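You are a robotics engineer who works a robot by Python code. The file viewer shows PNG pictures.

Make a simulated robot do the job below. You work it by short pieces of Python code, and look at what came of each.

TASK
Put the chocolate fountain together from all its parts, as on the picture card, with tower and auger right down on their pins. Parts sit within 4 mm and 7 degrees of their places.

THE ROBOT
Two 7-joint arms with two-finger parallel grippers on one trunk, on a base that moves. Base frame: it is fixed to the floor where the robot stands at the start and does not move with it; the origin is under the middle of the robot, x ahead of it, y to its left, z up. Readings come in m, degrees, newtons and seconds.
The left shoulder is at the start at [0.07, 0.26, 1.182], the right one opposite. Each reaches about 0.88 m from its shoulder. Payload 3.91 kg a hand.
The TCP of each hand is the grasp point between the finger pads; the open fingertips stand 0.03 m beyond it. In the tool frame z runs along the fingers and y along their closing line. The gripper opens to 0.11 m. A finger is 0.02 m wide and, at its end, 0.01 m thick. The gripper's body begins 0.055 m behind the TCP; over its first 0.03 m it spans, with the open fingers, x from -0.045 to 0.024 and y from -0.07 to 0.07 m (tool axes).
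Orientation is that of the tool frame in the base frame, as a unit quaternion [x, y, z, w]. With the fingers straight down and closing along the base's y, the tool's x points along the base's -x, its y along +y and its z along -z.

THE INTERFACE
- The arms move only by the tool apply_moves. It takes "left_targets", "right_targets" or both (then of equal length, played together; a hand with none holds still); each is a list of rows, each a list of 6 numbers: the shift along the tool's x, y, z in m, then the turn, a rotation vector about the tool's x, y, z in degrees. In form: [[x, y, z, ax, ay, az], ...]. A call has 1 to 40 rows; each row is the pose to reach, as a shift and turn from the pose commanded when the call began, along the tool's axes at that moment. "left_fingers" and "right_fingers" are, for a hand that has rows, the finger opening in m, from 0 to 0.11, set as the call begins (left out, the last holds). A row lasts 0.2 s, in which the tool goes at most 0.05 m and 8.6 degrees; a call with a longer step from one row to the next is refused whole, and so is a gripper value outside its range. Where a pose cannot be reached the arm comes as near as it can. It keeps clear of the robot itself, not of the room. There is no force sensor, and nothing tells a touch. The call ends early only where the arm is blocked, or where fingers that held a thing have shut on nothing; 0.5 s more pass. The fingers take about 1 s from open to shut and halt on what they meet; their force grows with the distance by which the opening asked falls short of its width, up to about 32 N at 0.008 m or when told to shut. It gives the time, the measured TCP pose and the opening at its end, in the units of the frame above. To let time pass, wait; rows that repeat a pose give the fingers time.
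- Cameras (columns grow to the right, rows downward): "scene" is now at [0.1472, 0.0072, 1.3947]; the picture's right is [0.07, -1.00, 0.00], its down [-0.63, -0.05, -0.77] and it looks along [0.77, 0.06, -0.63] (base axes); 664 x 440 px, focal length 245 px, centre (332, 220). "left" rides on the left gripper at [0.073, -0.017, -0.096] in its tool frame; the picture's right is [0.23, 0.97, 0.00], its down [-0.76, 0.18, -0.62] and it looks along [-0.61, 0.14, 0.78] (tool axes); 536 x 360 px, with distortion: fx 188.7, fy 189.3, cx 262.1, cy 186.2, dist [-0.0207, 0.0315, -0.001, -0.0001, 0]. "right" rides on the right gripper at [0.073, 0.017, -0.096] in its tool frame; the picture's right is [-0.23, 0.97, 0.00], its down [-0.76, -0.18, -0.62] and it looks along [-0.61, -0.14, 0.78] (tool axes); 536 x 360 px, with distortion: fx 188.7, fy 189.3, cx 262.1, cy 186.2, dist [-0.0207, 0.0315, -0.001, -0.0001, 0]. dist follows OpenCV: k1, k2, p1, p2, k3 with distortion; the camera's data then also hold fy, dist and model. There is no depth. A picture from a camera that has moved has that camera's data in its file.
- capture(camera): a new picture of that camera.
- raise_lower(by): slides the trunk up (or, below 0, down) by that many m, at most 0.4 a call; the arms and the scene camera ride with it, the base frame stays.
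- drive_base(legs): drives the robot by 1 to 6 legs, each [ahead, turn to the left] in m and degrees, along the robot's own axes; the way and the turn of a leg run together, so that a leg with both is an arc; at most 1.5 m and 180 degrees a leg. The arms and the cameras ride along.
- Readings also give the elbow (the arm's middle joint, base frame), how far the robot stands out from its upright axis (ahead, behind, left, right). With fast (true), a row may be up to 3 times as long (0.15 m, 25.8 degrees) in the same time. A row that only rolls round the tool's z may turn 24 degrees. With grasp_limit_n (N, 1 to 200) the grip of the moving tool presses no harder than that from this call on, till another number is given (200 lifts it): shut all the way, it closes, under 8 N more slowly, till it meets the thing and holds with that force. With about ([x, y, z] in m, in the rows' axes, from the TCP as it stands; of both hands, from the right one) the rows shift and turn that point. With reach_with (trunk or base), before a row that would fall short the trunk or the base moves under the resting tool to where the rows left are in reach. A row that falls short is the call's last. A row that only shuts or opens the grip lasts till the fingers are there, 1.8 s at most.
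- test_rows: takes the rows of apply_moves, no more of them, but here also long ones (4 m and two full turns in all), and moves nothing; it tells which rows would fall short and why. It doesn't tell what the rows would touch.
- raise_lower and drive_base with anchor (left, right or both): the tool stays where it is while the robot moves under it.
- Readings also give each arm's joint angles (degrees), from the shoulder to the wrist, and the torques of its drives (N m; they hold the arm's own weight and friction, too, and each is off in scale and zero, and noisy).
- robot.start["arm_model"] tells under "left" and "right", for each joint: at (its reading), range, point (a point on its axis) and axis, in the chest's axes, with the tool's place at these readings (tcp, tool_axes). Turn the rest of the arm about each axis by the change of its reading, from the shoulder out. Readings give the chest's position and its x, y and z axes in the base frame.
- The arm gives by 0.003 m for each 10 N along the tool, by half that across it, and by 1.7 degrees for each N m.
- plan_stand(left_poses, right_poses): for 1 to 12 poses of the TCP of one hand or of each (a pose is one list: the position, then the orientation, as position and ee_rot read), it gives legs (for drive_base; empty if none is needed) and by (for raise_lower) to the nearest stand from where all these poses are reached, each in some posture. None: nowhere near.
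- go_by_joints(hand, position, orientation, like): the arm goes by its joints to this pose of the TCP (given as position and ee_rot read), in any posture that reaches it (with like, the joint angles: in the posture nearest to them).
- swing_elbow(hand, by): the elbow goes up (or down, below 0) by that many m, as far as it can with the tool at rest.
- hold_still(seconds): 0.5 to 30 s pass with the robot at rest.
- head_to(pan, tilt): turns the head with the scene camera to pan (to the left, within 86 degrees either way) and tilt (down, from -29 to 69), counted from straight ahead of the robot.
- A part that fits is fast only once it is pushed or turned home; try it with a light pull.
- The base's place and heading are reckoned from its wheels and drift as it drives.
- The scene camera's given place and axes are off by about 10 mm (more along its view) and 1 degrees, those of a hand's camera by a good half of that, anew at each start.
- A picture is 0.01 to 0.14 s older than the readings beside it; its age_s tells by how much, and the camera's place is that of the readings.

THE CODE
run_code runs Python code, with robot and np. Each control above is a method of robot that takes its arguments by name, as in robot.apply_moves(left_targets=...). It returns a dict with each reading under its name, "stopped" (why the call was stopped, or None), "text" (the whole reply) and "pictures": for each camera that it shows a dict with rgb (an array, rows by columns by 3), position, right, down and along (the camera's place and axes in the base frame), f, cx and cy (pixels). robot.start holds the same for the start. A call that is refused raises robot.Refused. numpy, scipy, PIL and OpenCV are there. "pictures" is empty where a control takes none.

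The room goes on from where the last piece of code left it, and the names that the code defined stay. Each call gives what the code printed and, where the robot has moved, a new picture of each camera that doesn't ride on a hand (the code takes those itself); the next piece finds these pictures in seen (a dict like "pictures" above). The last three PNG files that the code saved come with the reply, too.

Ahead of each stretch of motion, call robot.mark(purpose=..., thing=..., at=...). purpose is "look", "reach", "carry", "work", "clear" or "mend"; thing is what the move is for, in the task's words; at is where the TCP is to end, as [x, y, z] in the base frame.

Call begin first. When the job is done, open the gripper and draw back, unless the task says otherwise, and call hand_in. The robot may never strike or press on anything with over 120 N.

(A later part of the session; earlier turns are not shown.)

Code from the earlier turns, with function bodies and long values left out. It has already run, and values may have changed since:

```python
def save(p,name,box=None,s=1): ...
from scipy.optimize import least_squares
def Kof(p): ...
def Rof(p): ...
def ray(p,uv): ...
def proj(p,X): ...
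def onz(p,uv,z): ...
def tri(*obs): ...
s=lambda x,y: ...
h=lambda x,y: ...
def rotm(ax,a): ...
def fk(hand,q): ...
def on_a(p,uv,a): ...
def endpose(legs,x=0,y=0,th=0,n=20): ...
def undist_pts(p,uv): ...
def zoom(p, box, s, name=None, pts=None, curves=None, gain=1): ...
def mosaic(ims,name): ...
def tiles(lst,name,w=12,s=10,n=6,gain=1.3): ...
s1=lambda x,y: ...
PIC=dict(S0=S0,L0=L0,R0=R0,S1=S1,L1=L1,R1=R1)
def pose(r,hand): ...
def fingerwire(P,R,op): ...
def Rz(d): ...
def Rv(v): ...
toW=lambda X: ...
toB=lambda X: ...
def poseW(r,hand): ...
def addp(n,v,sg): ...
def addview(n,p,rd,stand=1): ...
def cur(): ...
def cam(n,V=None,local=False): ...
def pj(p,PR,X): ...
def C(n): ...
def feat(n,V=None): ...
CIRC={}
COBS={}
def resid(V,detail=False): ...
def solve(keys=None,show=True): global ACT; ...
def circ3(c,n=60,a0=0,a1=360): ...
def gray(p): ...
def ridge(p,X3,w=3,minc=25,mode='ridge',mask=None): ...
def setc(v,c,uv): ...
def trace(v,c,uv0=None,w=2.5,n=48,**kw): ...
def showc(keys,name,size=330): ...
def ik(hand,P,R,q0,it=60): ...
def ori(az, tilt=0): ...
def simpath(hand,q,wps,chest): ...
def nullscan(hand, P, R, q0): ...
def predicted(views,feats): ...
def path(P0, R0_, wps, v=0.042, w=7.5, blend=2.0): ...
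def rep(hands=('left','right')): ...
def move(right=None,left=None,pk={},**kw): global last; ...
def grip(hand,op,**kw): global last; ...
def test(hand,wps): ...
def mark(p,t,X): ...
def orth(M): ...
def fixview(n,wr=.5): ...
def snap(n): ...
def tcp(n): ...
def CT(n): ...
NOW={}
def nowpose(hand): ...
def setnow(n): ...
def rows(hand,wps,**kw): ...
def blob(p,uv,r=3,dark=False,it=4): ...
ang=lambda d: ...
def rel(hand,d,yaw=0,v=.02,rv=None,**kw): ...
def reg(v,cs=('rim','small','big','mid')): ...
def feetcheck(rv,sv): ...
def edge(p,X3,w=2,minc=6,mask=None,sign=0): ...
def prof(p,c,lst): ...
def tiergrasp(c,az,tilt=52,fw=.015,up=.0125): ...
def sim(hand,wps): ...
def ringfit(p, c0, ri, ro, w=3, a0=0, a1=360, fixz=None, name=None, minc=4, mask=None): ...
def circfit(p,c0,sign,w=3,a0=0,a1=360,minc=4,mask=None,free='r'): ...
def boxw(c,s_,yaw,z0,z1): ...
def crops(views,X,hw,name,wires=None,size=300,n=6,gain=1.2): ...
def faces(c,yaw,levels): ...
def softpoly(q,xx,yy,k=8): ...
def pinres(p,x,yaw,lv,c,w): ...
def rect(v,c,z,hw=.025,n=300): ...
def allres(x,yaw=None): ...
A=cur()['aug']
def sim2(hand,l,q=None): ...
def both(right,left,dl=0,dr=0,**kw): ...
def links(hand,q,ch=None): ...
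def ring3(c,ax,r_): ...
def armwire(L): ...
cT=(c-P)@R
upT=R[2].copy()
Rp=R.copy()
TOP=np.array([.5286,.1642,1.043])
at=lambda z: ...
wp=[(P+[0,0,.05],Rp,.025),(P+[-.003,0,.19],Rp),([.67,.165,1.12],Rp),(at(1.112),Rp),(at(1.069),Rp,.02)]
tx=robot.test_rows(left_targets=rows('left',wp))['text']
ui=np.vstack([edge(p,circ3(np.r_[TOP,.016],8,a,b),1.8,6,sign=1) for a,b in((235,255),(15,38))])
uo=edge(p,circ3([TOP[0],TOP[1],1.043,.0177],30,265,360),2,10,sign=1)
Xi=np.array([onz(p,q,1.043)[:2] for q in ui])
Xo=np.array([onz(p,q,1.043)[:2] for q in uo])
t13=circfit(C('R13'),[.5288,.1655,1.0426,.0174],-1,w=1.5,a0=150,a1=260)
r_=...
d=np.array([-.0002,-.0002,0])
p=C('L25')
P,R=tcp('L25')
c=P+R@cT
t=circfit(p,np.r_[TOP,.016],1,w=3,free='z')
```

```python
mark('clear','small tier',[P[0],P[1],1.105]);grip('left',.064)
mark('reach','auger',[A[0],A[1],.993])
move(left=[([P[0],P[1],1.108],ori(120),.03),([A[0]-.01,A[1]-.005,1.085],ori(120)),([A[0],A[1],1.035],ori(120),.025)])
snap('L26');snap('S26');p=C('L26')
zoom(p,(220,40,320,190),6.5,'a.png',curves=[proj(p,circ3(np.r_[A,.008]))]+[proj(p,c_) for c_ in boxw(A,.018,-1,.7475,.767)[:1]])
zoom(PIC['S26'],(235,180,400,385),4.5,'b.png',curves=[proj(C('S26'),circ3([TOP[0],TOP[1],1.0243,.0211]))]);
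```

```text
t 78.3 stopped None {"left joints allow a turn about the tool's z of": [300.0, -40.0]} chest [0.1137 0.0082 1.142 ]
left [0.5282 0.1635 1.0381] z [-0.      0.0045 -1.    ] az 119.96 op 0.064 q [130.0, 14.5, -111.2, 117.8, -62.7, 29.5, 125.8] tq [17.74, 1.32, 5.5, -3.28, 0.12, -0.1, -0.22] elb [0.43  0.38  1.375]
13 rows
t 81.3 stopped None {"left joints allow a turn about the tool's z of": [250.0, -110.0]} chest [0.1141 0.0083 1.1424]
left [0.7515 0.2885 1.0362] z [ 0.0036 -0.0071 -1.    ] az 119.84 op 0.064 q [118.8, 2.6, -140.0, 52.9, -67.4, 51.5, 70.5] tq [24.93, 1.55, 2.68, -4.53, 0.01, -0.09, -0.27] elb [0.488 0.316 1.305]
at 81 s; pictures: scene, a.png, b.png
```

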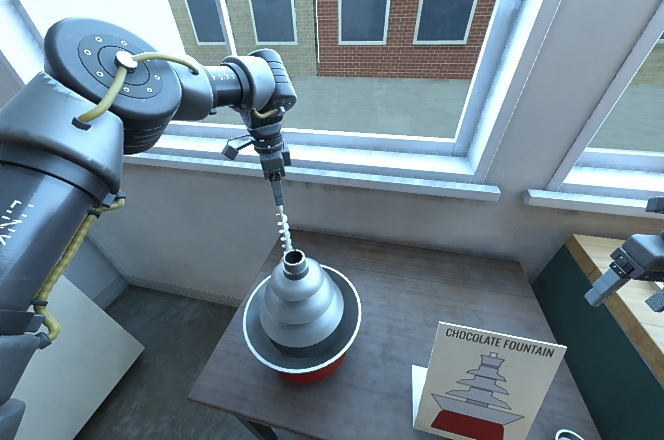

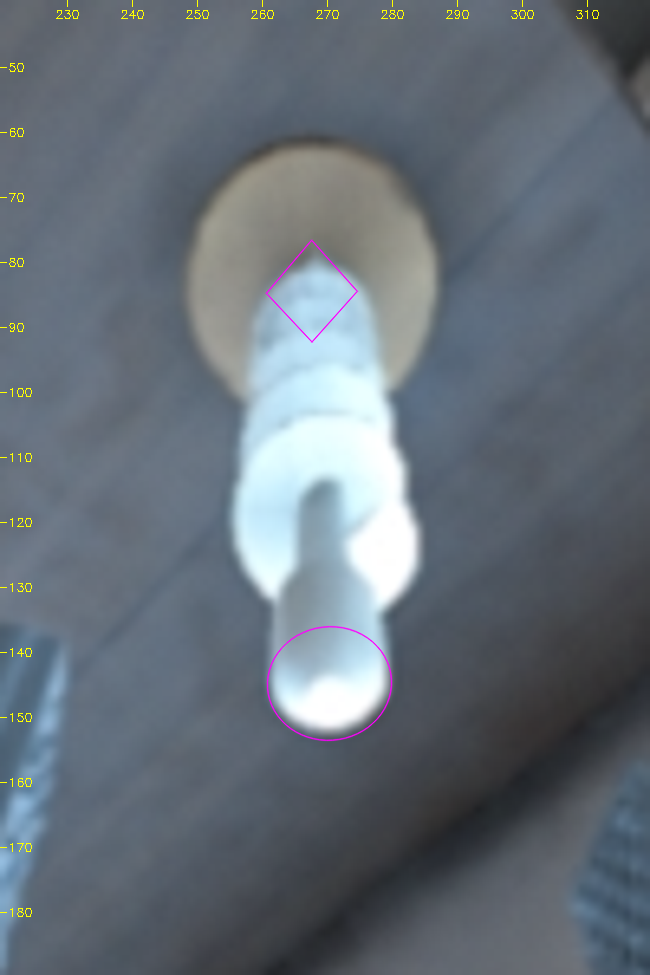

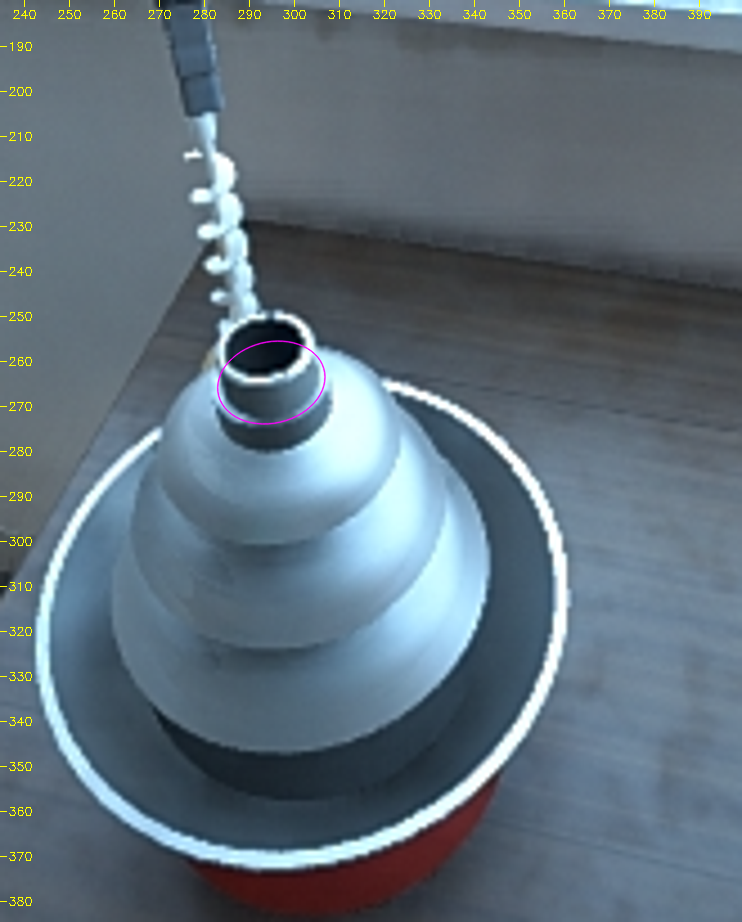

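```python
def redness(p):
    q=dict(p);a=p['rgb'].astype(float);q['rgb']=np.repeat((a[...,0]+a[...,1])[...,None]/2,3,2);return q
addp('disk',[A[0],A[1],.7475,.035],1);CIRC['disk']=lambda V:V['disk']
for it_ in range(2):
    for v in('L0','L1','L2','S0','S2','R0','L26'):
        p=C(v);a0=ang(p['position']-A);sp=(-115,115)
        if v=='S2': sp=(-140,-40)
        if v=='R0': sp=(-120,10)
        uv=edge(redness(p),circ3(cur()['disk'],40,a0+sp[0],a0+sp[1]),2,6,sign=-1);setc(v,'disk',uv)
    solve(['disk','vL26'])
showc([k for k in COBS if k[1]=='disk'],'b.png')
p=C('L26');kn=onz(p,(270,143.4),.9815);print('knob',kn,A)
setnow('L26');move(left=[([kn[0],kn[1],.9915],ori(120),.02)],left_fingers=.035)
snap('L27');p=C('L27');print(tcp('L27'))
zoom(p,(220,50,320,200),6.5,'a.png',curves=[proj(p,circ3(np.r_[kn,.0075])),proj(p,circ3(cur()['disk']))]);
```

```text
disk [0.7514 0.2898 0.7507 0.0342] +- [0.0003 0.0002 0.0004 0.0001]
cost 156.02483655791946 2826 {('S1', 'cBL'): np.float64(1.4), ('S1', 'cBR'): np.float64(1.5), ('R1', 'pL'): np.float64(1.8), ('L0', 'drive'): np.float64(1.3), ('R0', 'pL'): np.float64(1.3), ('L0', 'f1'): np.float64(2.0), ('R3', 'f13'): np.float64(1.6), ('R2', 'floor'): np.float64(1.3)}
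disk [0.7513 0.2898 0.7508 0.0342] +- [0.0003 0.0002 0.0004 0.0001]
cost 157.22446374069227 2827 {('S1', 'cBL'): np.float64(1.4), ('S1', 'cBR'): np.float64(1.5), ('R1', 'pL'): np.float64(1.8), ('L0', 'drive'): np.float64(1.3), ('R0', 'pL'): np.float64(1.3), ('L0', 'f1'): np.float64(2.0), ('R3', 'f13'): np.float64(1.6), ('R2', 'floor'): np.float64(1.3)}
knob [0.7518 0.2893 0.9815] [0.7515 0.2898 0.9853]
5 rows
t 82.6 stopped None {"left joints allow a turn about the tool's z of": [250.0, -110.0]} chest [0.1141 0.0085 1.1419]
left [0.7514 0.2902 0.9917] z [-0.0018 -0.0009 -1.    ] az 119.84 op 0.035 q [114.1, 4.9, -134.3, 54.6, -68.8, 43.4, 71.0] tq [26.37, -0.36, 3.76, -4.12, -0.03, -0.01, -0.34] elb [0.502 0.333 1.279]
(array([0.7522, 0.2897, 0.9912]), array([[-0.4986,  0.8668, -0.0021],
       [ 0.8668,  0.4986, -0.0011],
       [ 0.0001, -0.0023, -1.    ]]))
at 83 s; pictures: scene, b.png, a.png
```

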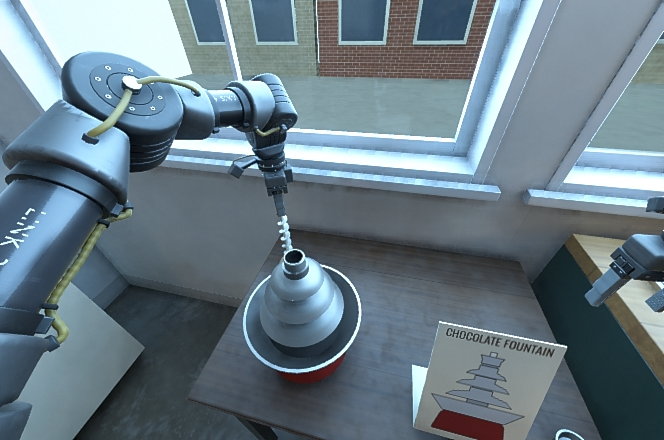

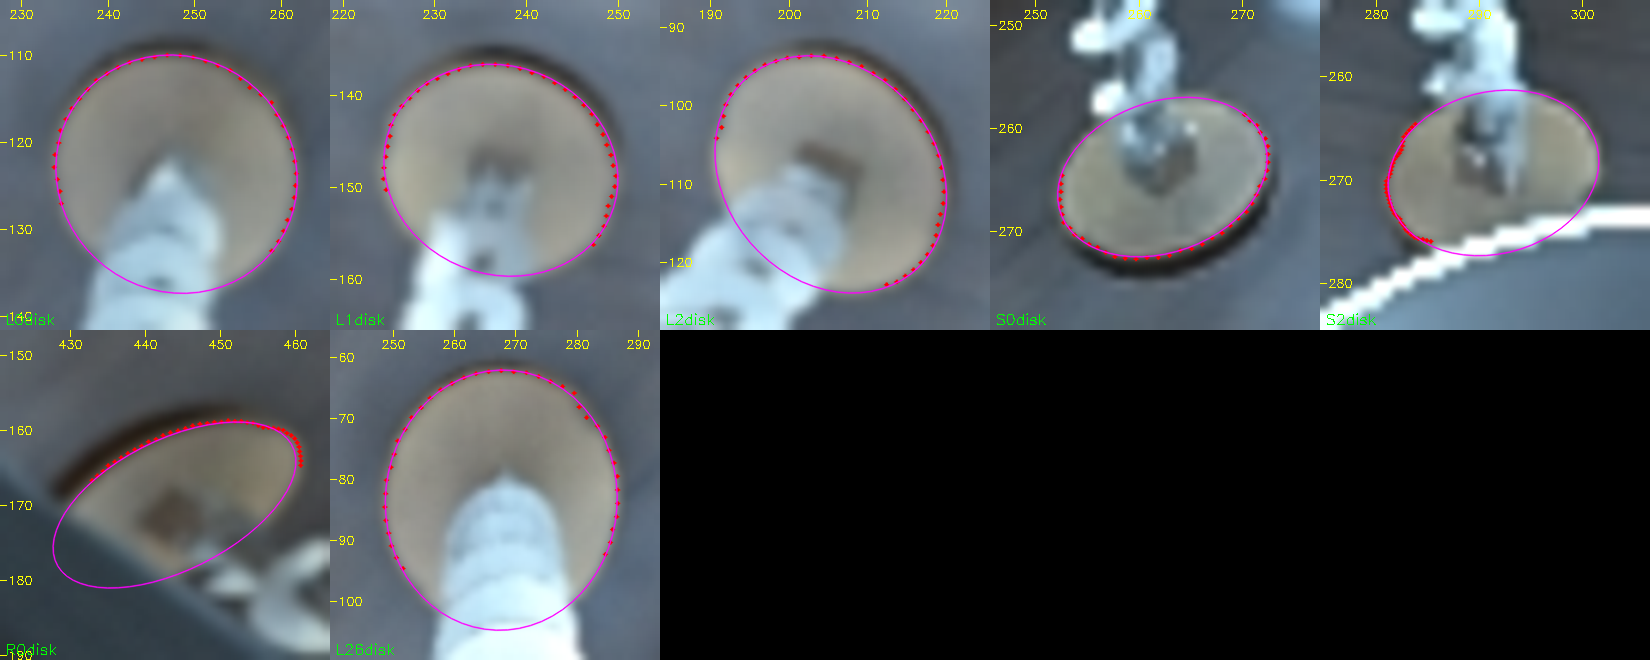

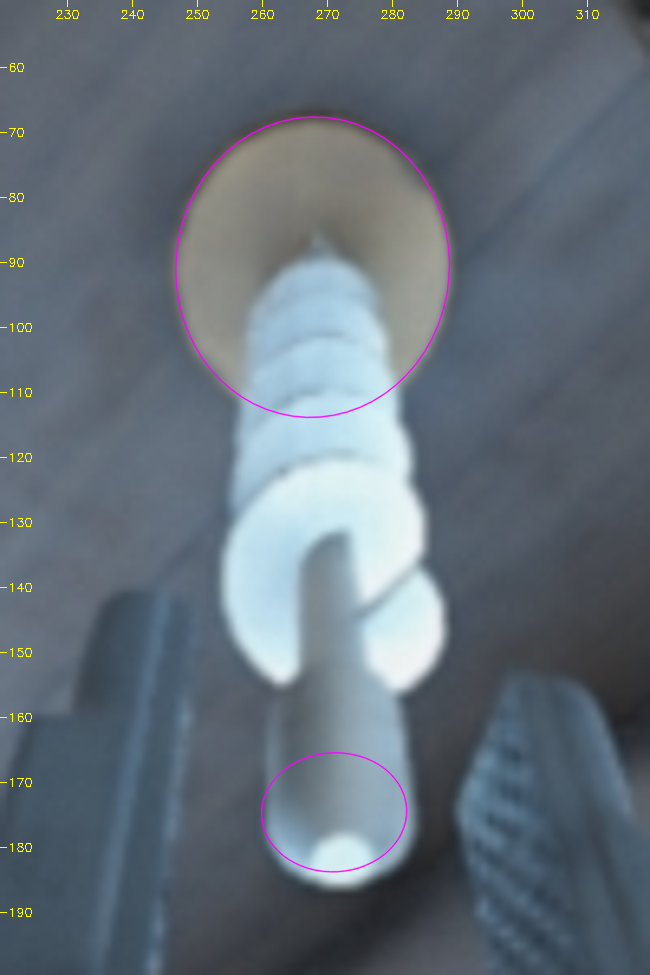

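```python
grip('left',0,grasp_limit_n=18)
snap('L28');p=C('L28');P28,R28=tcp('L28');a0=ang(p['position']-A)
dk=circfit(redness(p),cur()['disk'],-1,w=2,a0=a0-115,a1=a0+115);bT=(dk[:3]-P28)@R28;print('bottom in tool',bT,P28)
mark('carry','auger',[TOP[0],TOP[1],1.08])
setnow('L28');rel('left',[0,0,.035],v=.015)
snap('L29')
mosaic([zoom(PIC[v],(235,55,305,200),6.5) for v in('L27','L28','L29')],'a.png')
```

```text
t 83.8 stopped None {"left joints allow a turn about the tool's z of": [250.0, -110.0]} chest [0.1139 0.0082 1.1419]
left [0.7515 0.2901 0.9916] z [ 0.  0. -1.] az 119.84 op 0.0139 q [114.1, 4.8, -134.4, 54.6, -68.8, 43.4, 71.0] tq [25.28, -0.29, 3.39, -4.07, 0.18, 0.01, -0.32] elb [0.499 0.329 1.277]
circle [0.7523 0.2891 0.7508 0.0341] 90 mad mm 0.14
bottom in tool [-0.0007 -0.      0.2403] [0.7523 0.2896 0.9911]
5 rows
t 85.1 stopped None {"left joints allow a turn about the tool's z of": [250.0, -110.0]} chest [0.1139 0.0082 1.1419]
left [0.7524 0.2903 1.0265] z [ 0.  0. -1.] az 119.84 op 0.0138 q [117.0, 2.9, -136.9, 51.6, -71.2, 48.5, 68.0] tq [25.56, -0.05, 2.85, -4.56, -0.05, 0.1, -0.3] elb [0.497 0.317 1.293]
at 85 s; pictures: scene, a.png
```

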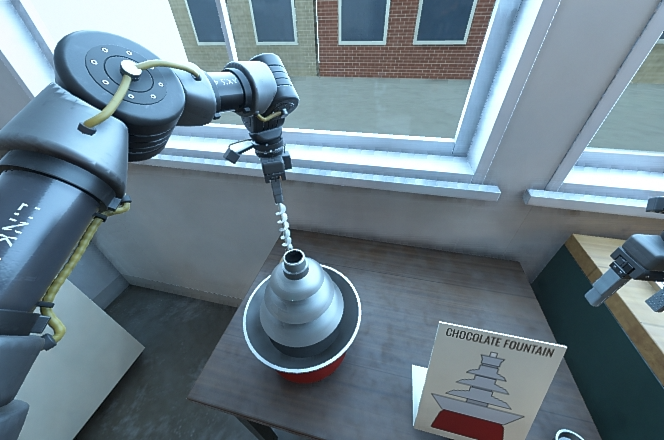

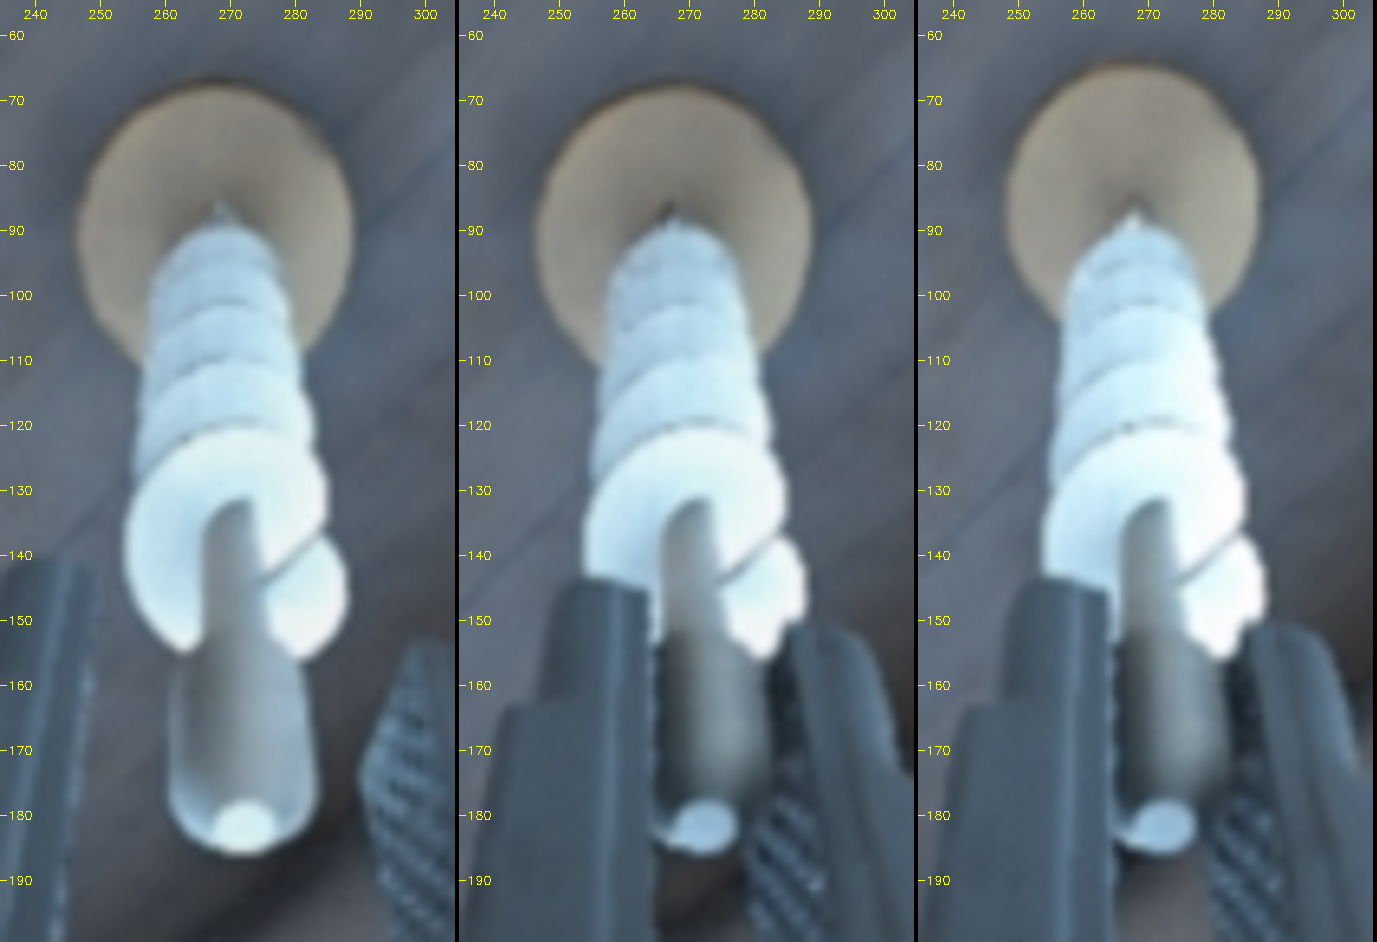

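```python
last=robot.raise_lower(by=.24);rep()
snap('S30');snap('R30');snap('L30')
it=[('R21',PIC['R21'],(339,217)),('R21',PIC['R21'],(334,217)),('S1',PIC['S1'],(617,374)),('S1',PIC['S1'],(605,380)),('R1',PIC['R1'],h(50,304)),('R1',PIC['R1'],h(100,283))]
tiles(it,'a.png',w=20,s=6)
print(tri((C('R21'),(339,217)),(C('S1'),(617,374)),(C('R1'),h(50,304))),tri((C('R21'),(334,217)),(C('S1'),(605,380)),(C('R1'),h(100,283))))
print('card TR',tri((C('S2'),(551.5,357.5)),(C('R2'),(66.5,141.5))))
save(PIC['R30'],'r.png',None,2)
```

```text
t 88.7 stopped None {} chest [0.1142 0.0083 1.3822]
left [0.7516 0.2901 1.2654] z [-0.0018 -0.0009 -1.    ] az 119.84 op 0.0138 q [117.1, 3.1, -136.9, 51.8, -71.0, 48.5, 68.1] tq [26.08, 0.44, 2.67, -5.17, 0.04, 0.05, -0.31] elb [0.493 0.318 1.534]
right [ 0.5805 -0.3805  1.2596] z [-0.0055 -0.0014 -1.    ] az 4.62 op 0.0796 q [144.7, 59.1, -136.5, 118.7, -81.1, 23.5, -37.0] tq [14.99, -11.35, 6.08, -0.81, 0.07, 0.06, 0.03] elb [ 0.396 -0.537  1.545]
(array([ 0.3604, -0.4878,  0.895 ]), [array([-1.8, -1.2]), array([ 2.4, -0.4]), array([-1.1, -0.7])]) (array([ 0.3542, -0.4754,  0.8777]), [array([-5.9, -4.8]), array([3. , 0.2]), array([-11.1,   0. ])])
card TR (array([ 0.4933, -0.2687,  0.9753]), [array([-0.,  0.]), array([-0.,  0.])])
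at 89 s; pictures: scene, a.png, r.png
```

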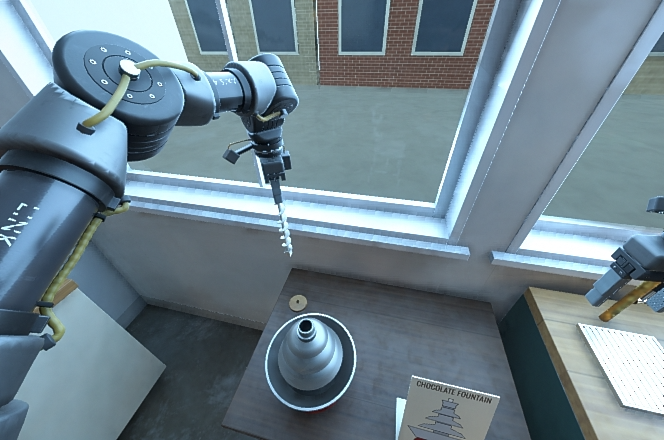

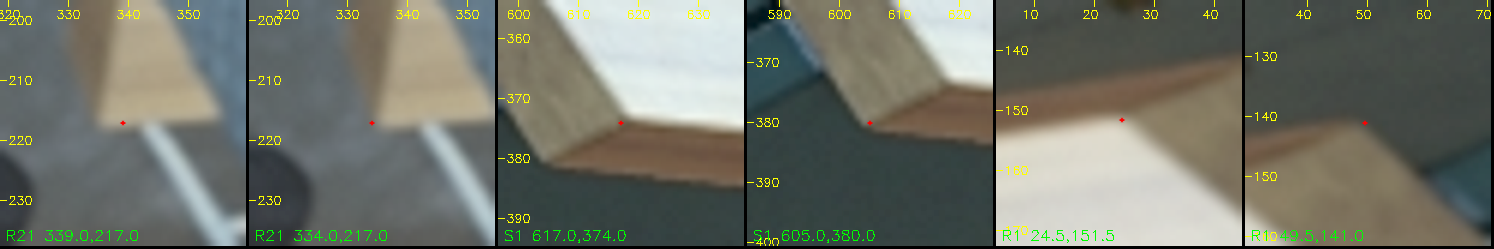

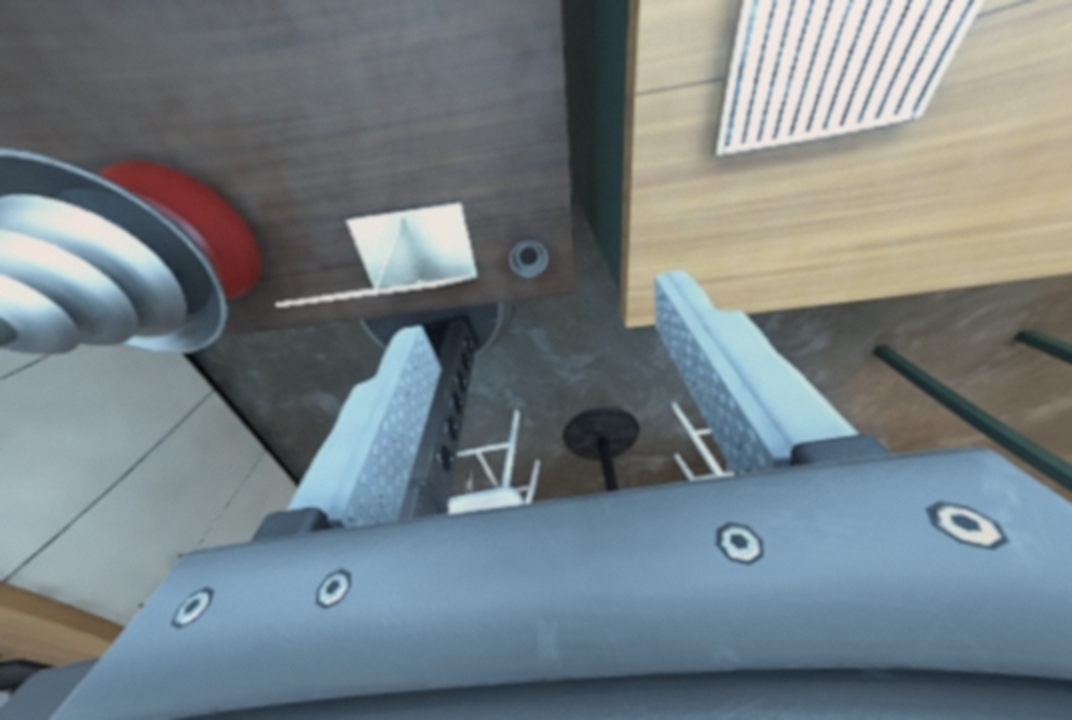

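```python
K=cur()['crown'];tl=15
Pk,Rk=tiergrasp(K,10,tl,fw=.015*np.sin(np.radians(tl)),up=.015*np.cos(np.radians(tl)));print(Pk)
Rp=Rz(-.3)@R28;at=lambda z:np.array([TOP[0],TOP[1],z])-Rp@bT
rw=[([.55,-.385,1.06],ori(8,8)),([.47,-.38,.925],Rk),(Pk+[0,0,.06],Rk,.025)]
lw=[([.66,.24,1.308],Rp,.03),(at(1.066),Rp,.03),(at(1.055),Rp,.012)]
setnow('L30');setnow('R30')
tx=robot.test_rows(**both(rw+[(Pk,Rk)],lw))['text'];print(tx)
if tx.startswith('every'):
    last=robot.apply_moves(**both(rw,lw),right_fingers=.085);rep()
    for n in('L31','S31','R31'):snap(n)
    p=C('L31');P,R=tcp('L31');b=P+R@bT;print(b-TOP,R@R28[2])
    zoom(p,(225,45,315,150),9,'a.png',curves=[proj(p,circ3(np.r_[TOP,.016]))],pts=proj(p,b))
    p=C('S31');zoom(p,(280,290,330,345),14,'b.png',curves=[proj(p,circ3(np.r_[TOP,.017]))]+[proj(p,c_) for c_ in boxw(b,.017,-1.4,b[2],b[2]+.02)[:1]])
```

```text
[ 0.4205 -0.3601  0.7807]
every row is in reach
t 92.2 stopped None {"left joints allow a turn about the tool's z of": [300.0, -50.0], "right joints allow a turn about the tool's z of": [250.0, -90.0]} chest [0.1141 0.0085 1.3821]
left [0.5267 0.1625 1.2952] z [-0.0018 -0.0009 -1.    ] az 119.84 op 0.0138 q [130.2, 15.3, -107.9, 116.8, -66.2, 31.6, 124.7] tq [17.39, 0.11, 6.41, -3.23, -0.01, 0.04, -0.37] elb [0.43  0.379 1.618]
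right [ 0.4209 -0.3597  0.8406] z [ 0.2539  0.0474 -0.9661] az 10.25 op 0.0846 q [47.4, 69.5, -121.2, 118.2, -3.7, -44.4, -79.7] tq [7.77, 9.79, 1.61, 6.07, 0.5, -0.06, -0.02] elb [ 0.362 -0.57   1.265]
[-0.0014 -0.0021  0.0117] [0.0009 0.0001 1.    ]
at 92 s; pictures: scene, a.png, b.png
```

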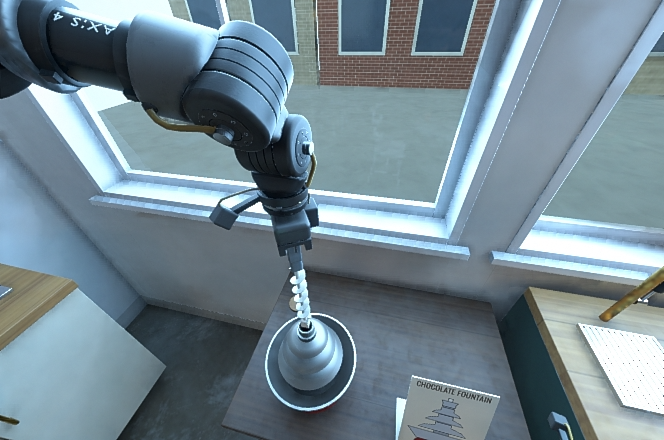

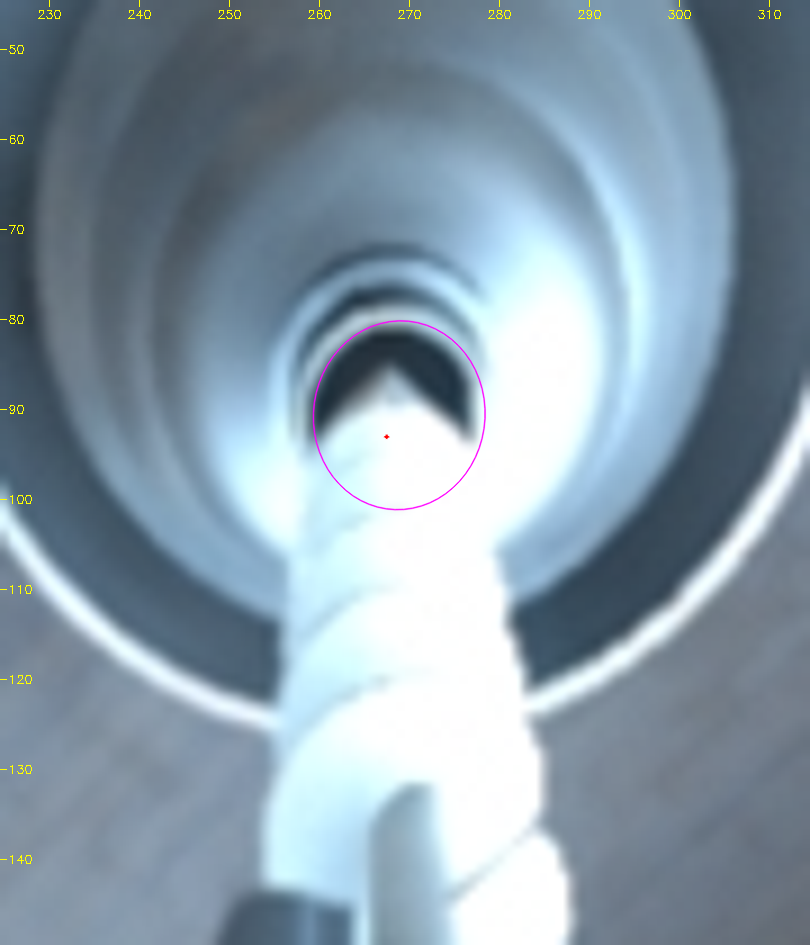

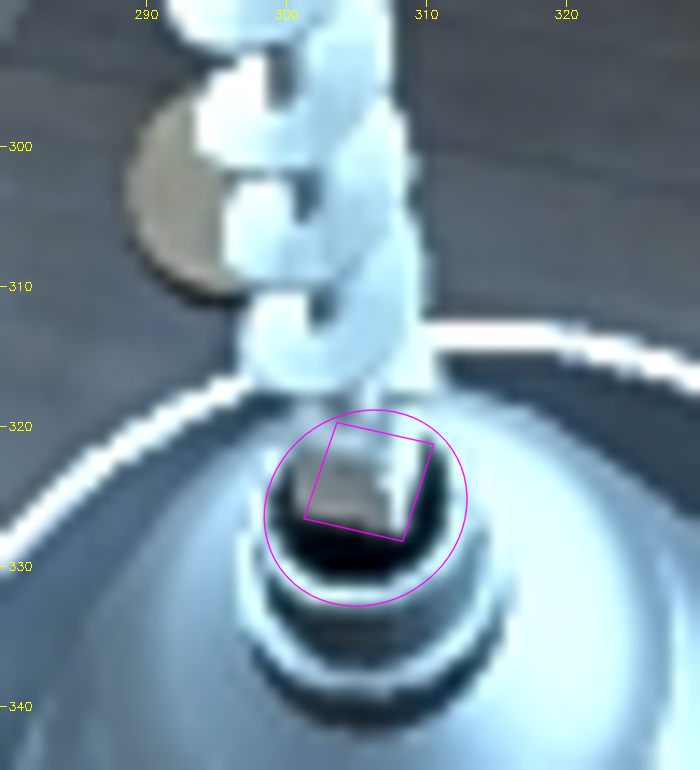

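```python
def ridgefit(p,c0,w=2,a0=0,a1=360,minc=20,n=90):
    c=np.array(c0,float)
    for ww in(w,1.2):
        uv=ridge(p,circ3(c,n,a0,a1),ww,minc);X=np.array([onz(p,q,c[2])[:2] for q in uv])
        r=least_squares(lambda x:(np.linalg.norm(X-x,axis=1)-c[3])*1e3,c[:2],loss='soft_l1',f_scale=.3,x_scale=1e-3);c[:2]=r.x
    print('ridge',c,len(uv),'mad',np.median(np.abs(r.fun)).round(2));return c
RIM=CIRC['rim'](cur());p=C('L31')
t=ridgefit(p,np.r_[TOP,.0171],1.5,60,240);rm=ridgefit(p,RIM);print(t[:2]-b[:2],rm[:2]-b[:2])
ps_=C('S31');t2=ridgefit(ps_,np.r_[TOP,.0171],1.5,110,300);ridgefit(ps_,RIM)
sk=[onz(ps_,q,b[2]) for q in((300.7,326.0),(308,327.7))];print(sk,ang(sk[0]-sk[1]),t2[:2]-((sk[0]+sk[1])[:2]/2+[.0088,0]))
```

```text
ridge [0.5281 0.1631 1.043  0.0171] 40 mad 0.07
ridge [0.5275 0.1627 0.8812 0.1222] 73 mad 0.17
[0.0009 0.001 ] [0.0003 0.0006]
ridge [0.5299 0.1647 1.043  0.0171] 48 mad 0.14
ridge [0.5289 0.1645 0.8812 0.1222] 87 mad 0.2
[array([0.5199, 0.1723, 1.0547]), array([0.5194, 0.1547, 1.0547])] 88.39835256780043 [0.0014 0.0012]
at 92 s; pictures: none, as the robot has not moved
```

```python
setnow('L31');d=np.array([.0008,.0009,0])
move(left=[(P+d+[0,0,-.008],R,.008),(P+d+[0,0,-.04],R,.014),(P+d+[0,0,.862-b[2]],R,.024)])
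snap('L32');snap('S32');p=C('L32');P,R=tcp('L32');b=P+R@bT;print(b,R@R28[2])
t=ridgefit(p,np.r_[TOP,.0171],2.5,60,220);rm=ridgefit(p,RIM);ax=b+R@R28[2]*(1.043-b[2]);print(t[:2]-ax[:2],rm[:2]-b[:2])
zoom(p,(170,0,370,210),4.5,'a.png',curves=[proj(p,circ3(t)),proj(p,circ3(rm))]);
```

```text
12 rows
t 95.0 stopped None {"left joints allow a turn about the tool's z of": [300.0, -50.0]} chest [0.1137 0.0089 1.3841]
left [0.5291 0.1642 1.1025] z [-0.0018 -0.0009 -1.    ] az 119.84 op 0.0138 q [107.7, 11.2, -118.8, 117.6, -60.0, 4.5, 125.7] tq [19.76, -0.21, 6.42, -0.44, 0.01, -0.04, -0.21] elb [0.504 0.37  1.484]
[0.529  0.1636 0.8618] [0.0017 0.0004 1.    ]
ridge [0.5288 0.1639 1.043  0.0171] 69 mad 0.09
ridge [0.528  0.1632 0.8812 0.1222] 61 mad 0.18
[-0.0005  0.0002] [-0.001  -0.0004]
at 95 s; pictures: scene, a.png
```

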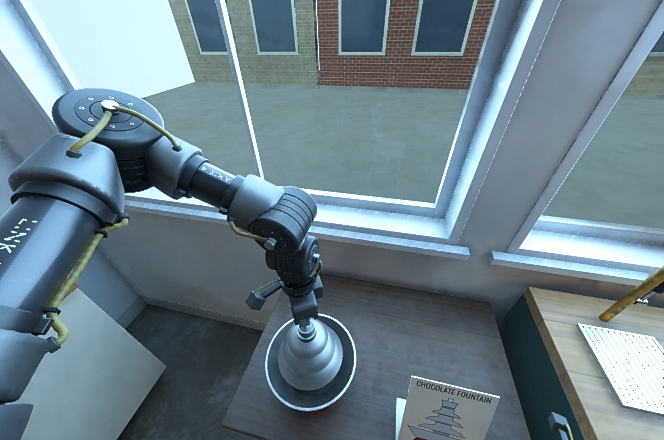

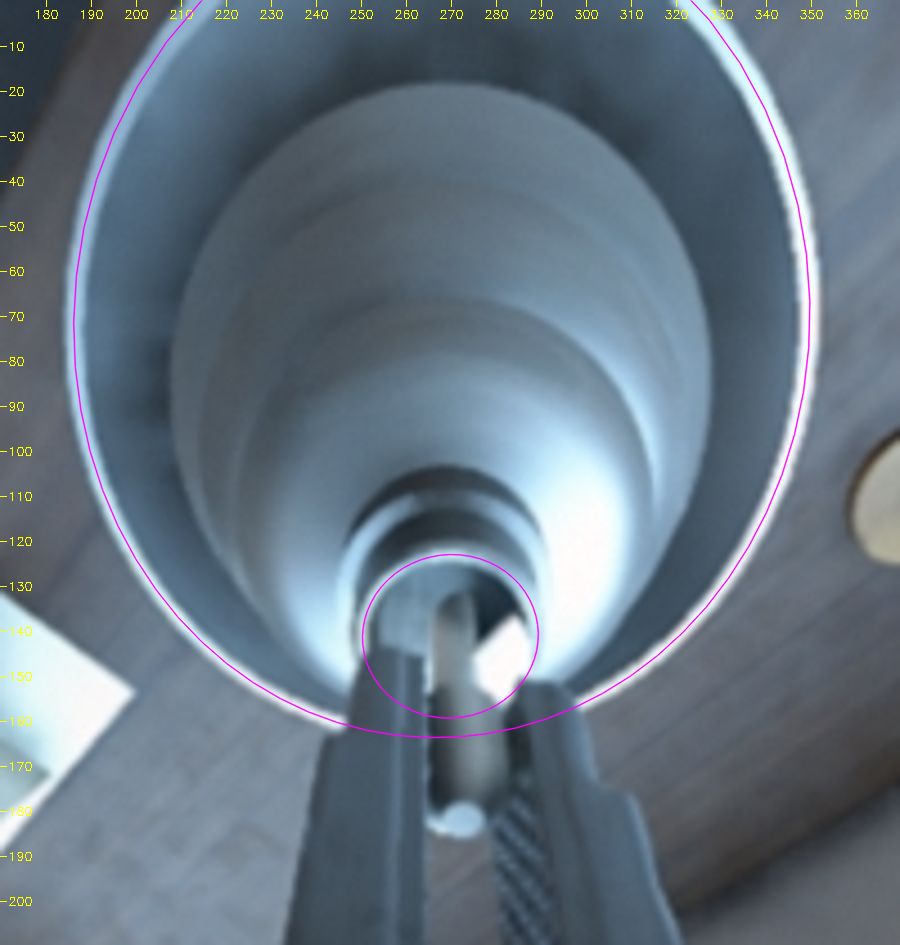

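```python
mark('work','auger',[TOP[0],TOP[1],1.0795])
setnow('L32');d=np.array([-.0007,-.0002,0])
move(left=[(P+d+[0,0,-.003],R,.004),(P+d+[0,0,-.017],R,.005)],pk=dict(blend=1))
snap('L33');P,R=tcp('L33');b=P+R@bT;print(b,R@R28[2])
mosaic([zoom(PIC[v],(235,110,305,200),8) for v in('L32','L33')],'a.png')
```

```text
5 rows
t 96.4 stopped None {"left joints allow a turn about the tool's z of": [300.0, -50.0]} chest [0.1138 0.009  1.3841]
left [0.529  0.1655 1.0855] z [-0.0018 -0.0009 -1.    ] az 119.84 op 0.0138 q [105.5, 10.9, -119.7, 116.8, -59.6, 2.4, 125.1] tq [19.43, -0.53, 6.43, -0.8, -0.05, -0.06, -0.32] elb [0.508 0.369 1.468]
[0.5289 0.1639 0.8449] [0.0007 0.0011 1.    ]
at 96 s; pictures: scene, a.png
```

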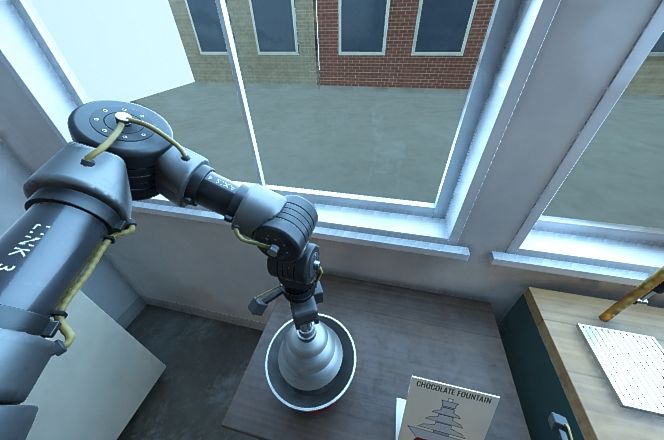

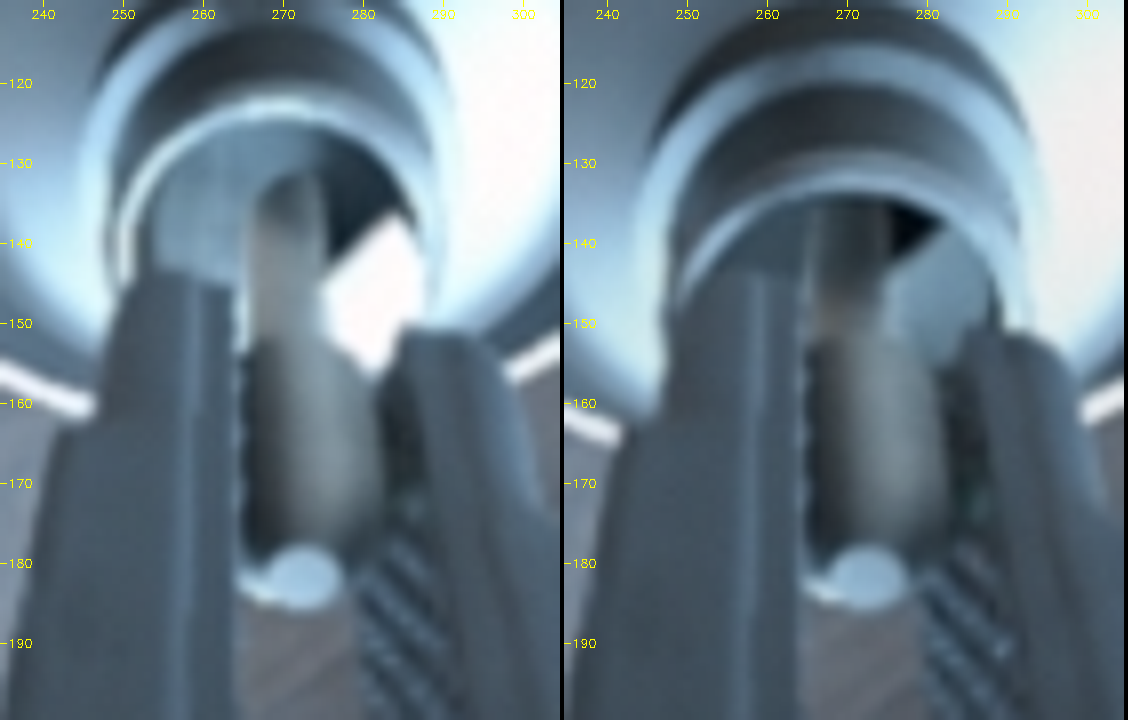

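```python
setnow('L33');rel('left',[0,0,-.0095],v=.005)
snap('L34');P,R=tcp('L34');b=P+R@bT;print(b,R@R28[2])
mosaic([zoom(PIC[v],(235,110,305,200),8) for v in('L33','L34')],'a.png')
p=C('R31');zoom(p,(120,20,420,260),3.5,'b.png',curves=[proj(p,circ3(K))]);
```

```text
4 rows
t 97.6 stopped None {"left joints allow a turn about the tool's z of": [300.0, -50.0]} chest [0.1129 0.0088 1.383 ]
left [0.5291 0.1636 1.079 ] z [-0.0009  0.0018 -1.    ] az 119.84 op 0.0138 q [105.3, 10.3, -121.0, 116.2, -58.5, 1.9, 124.9] tq [17.13, 1.14, 5.05, 0.29, 0.22, -0.2, -0.27] elb [0.51  0.365 1.466]
[0.5291 0.1638 0.8389] [-0.0004 -0.002   1.    ]
at 98 s; pictures: scene, a.png, b.png
```

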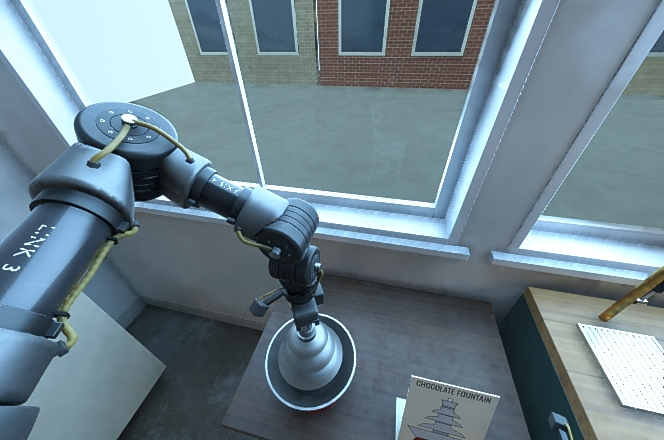

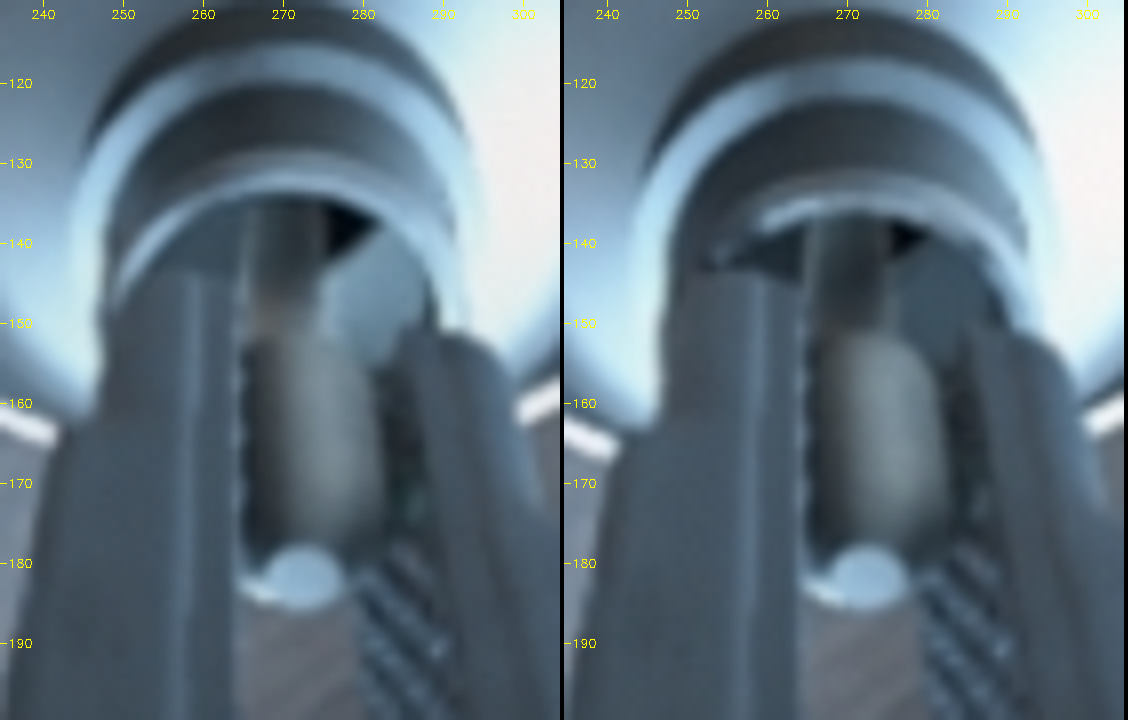

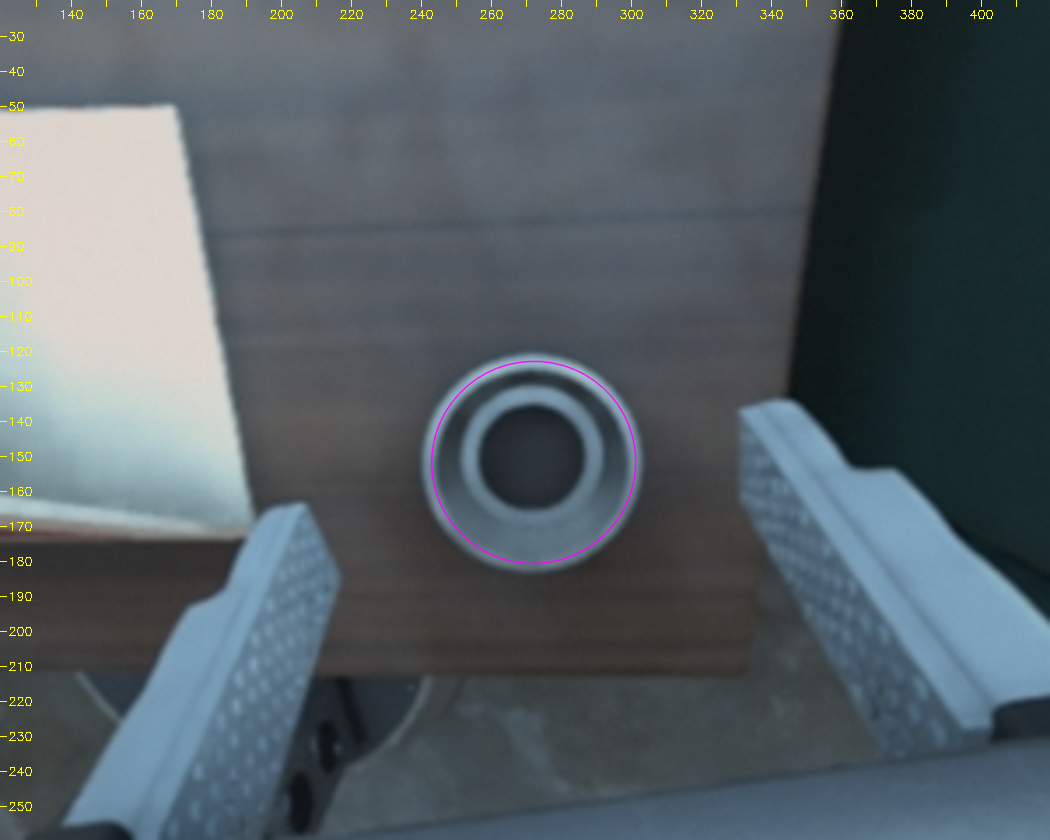

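```python
snap('R34');p=C('R34')
ko=circfit(p,np.r_[K[:3],.0295],-1,w=2.5)
addp('ledge',[.752,.0155],1);CIRC['ledge']=lambda V:np.r_[V['crown'][:2],V['ledge']]
addp('crO',[.0295],1);CIRC['crO']=lambda V:np.r_[V['crown'][:3],V['crO']]
for v in('S1','R1','R2','R3','R21','R34'):
    setc(v,'ledge',edge(C(v),circ3(CIRC['ledge'](cur()),48),1.5,6,sign=1))
for v in('R2','R3','R21','R34'): setc(v,'crO',edge(C(v),circ3(CIRC['crO'](cur()),48),1.5,6,sign=-1))
solve(['crown','ledge','crO','vR21','vR34']);K=cur()['crown']
Pk,Rk=tiergrasp(K,10,tl,fw=.015*np.sin(np.radians(tl)),up=.015*np.cos(np.radians(tl)));PR34=tcp('R34')
mark('clear','auger',[.52,.42,1.22])
last=robot.apply_moves(left_targets=[[0,0,-.003,0,0,0]]*3,left_fingers=.05);rep(['left'])
if last['left_opening']>.03:
    NOW['right']=(last['t'],PR34)
    mark('reach','crown',Pk)
    last=robot.apply_moves(**both([(Pk,Rk,.015)],[([P[0],P[1],1.15],ori(120),.03),([.52,.42,1.22],ori(120))],dr=4));rep()
    snap('R35');snap('S35');snap('L35');p=C('R35')
    ko=circfit(p,CIRC['crO'](cur()),-1,w=4,free='z');P,R=tcp('R35');print((ko[:3]-P)@R)
    zoom(p,(180,100,370,240),5,'a.png',curves=[proj(p,circ3(ko))])
    zoom(PIC['S35'],(260,290,365,415),7,'b.png',pts=proj(C('S35'),[TOP[0],TOP[1],.8389+A[2]-.7508]))
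```

```text
circle [ 0.4243 -0.3584  0.7662  0.0293] 90 mad mm 0.07
crown [ 0.4245 -0.3595  0.7657  0.0272] +- [0.0001 0.0001 0.0002 0.0001]
ledge [0.7523 0.0152] +- [0.0003 0.0001]
crO [0.0294] +- [0.0001]
cost 187.3092904599897 3316 {('S1', 'cBL'): np.float64(1.4), ('S1', 'cBR'): np.float64(1.5), ('R1', 'pL'): np.float64(1.8), ('L0', 'drive'): np.float64(1.3), ('R0', 'pL'): np.float64(1.3), ('L0', 'f1'): np.float64(2.0), ('R3', 'f13'): np.float64(1.6), ('R2', 'floor'): np.float64(1.3)}
t 98.5 stopped None {"left joints allow a turn about the tool's z of": [300.0, -50.0]} chest [0.1126 0.0082 1.3832]
left [0.5287 0.1652 1.0802] z [ 0.  0. -1.] az 119.84 op 0.0497 q [105.3, 10.4, -120.8, 116.6, -58.6, 1.8, 125.2] tq [20.74, -0.17, 6.63, 0.36, -0.06, -0.03, -0.25] elb [0.512 0.362 1.465]
t 101.1 stopped None {"left joints allow a turn about the tool's z of": [260.0, -80.0], "right joints allow a turn about the tool's z of": [270.0, -100.0]} chest [0.1132 0.0095 1.3819]
left [0.5192 0.4192 1.2195] z [-0.0018 -0.0009 -1.    ] az 119.84 op 0.0497 q [130.1, 47.5, -128.7, 119.0, -71.2, 19.3, 88.3] tq [15.92, -7.46, 6.97, -2.06, -0.01, -0.07, -0.16] elb [0.337 0.564 1.542]
right [ 0.4203 -0.3596  0.7808] z [ 0.2539  0.0474 -0.9661] az 10.25 op 0.0846 q [41.1, 62.3, -121.0, 106.7, 2.8, -40.4, -80.8] tq [8.66, 9.8, 1.24, 5.52, 0.6, -0.14, -0.05] elb [ 0.374 -0.543  1.222]
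circle [ 0.4237 -0.3593  0.7651  0.0294] 90 mad mm 0.05
[-0.0009  0.0004  0.0153]
at 101 s; pictures: scene, a.png, b.png
```

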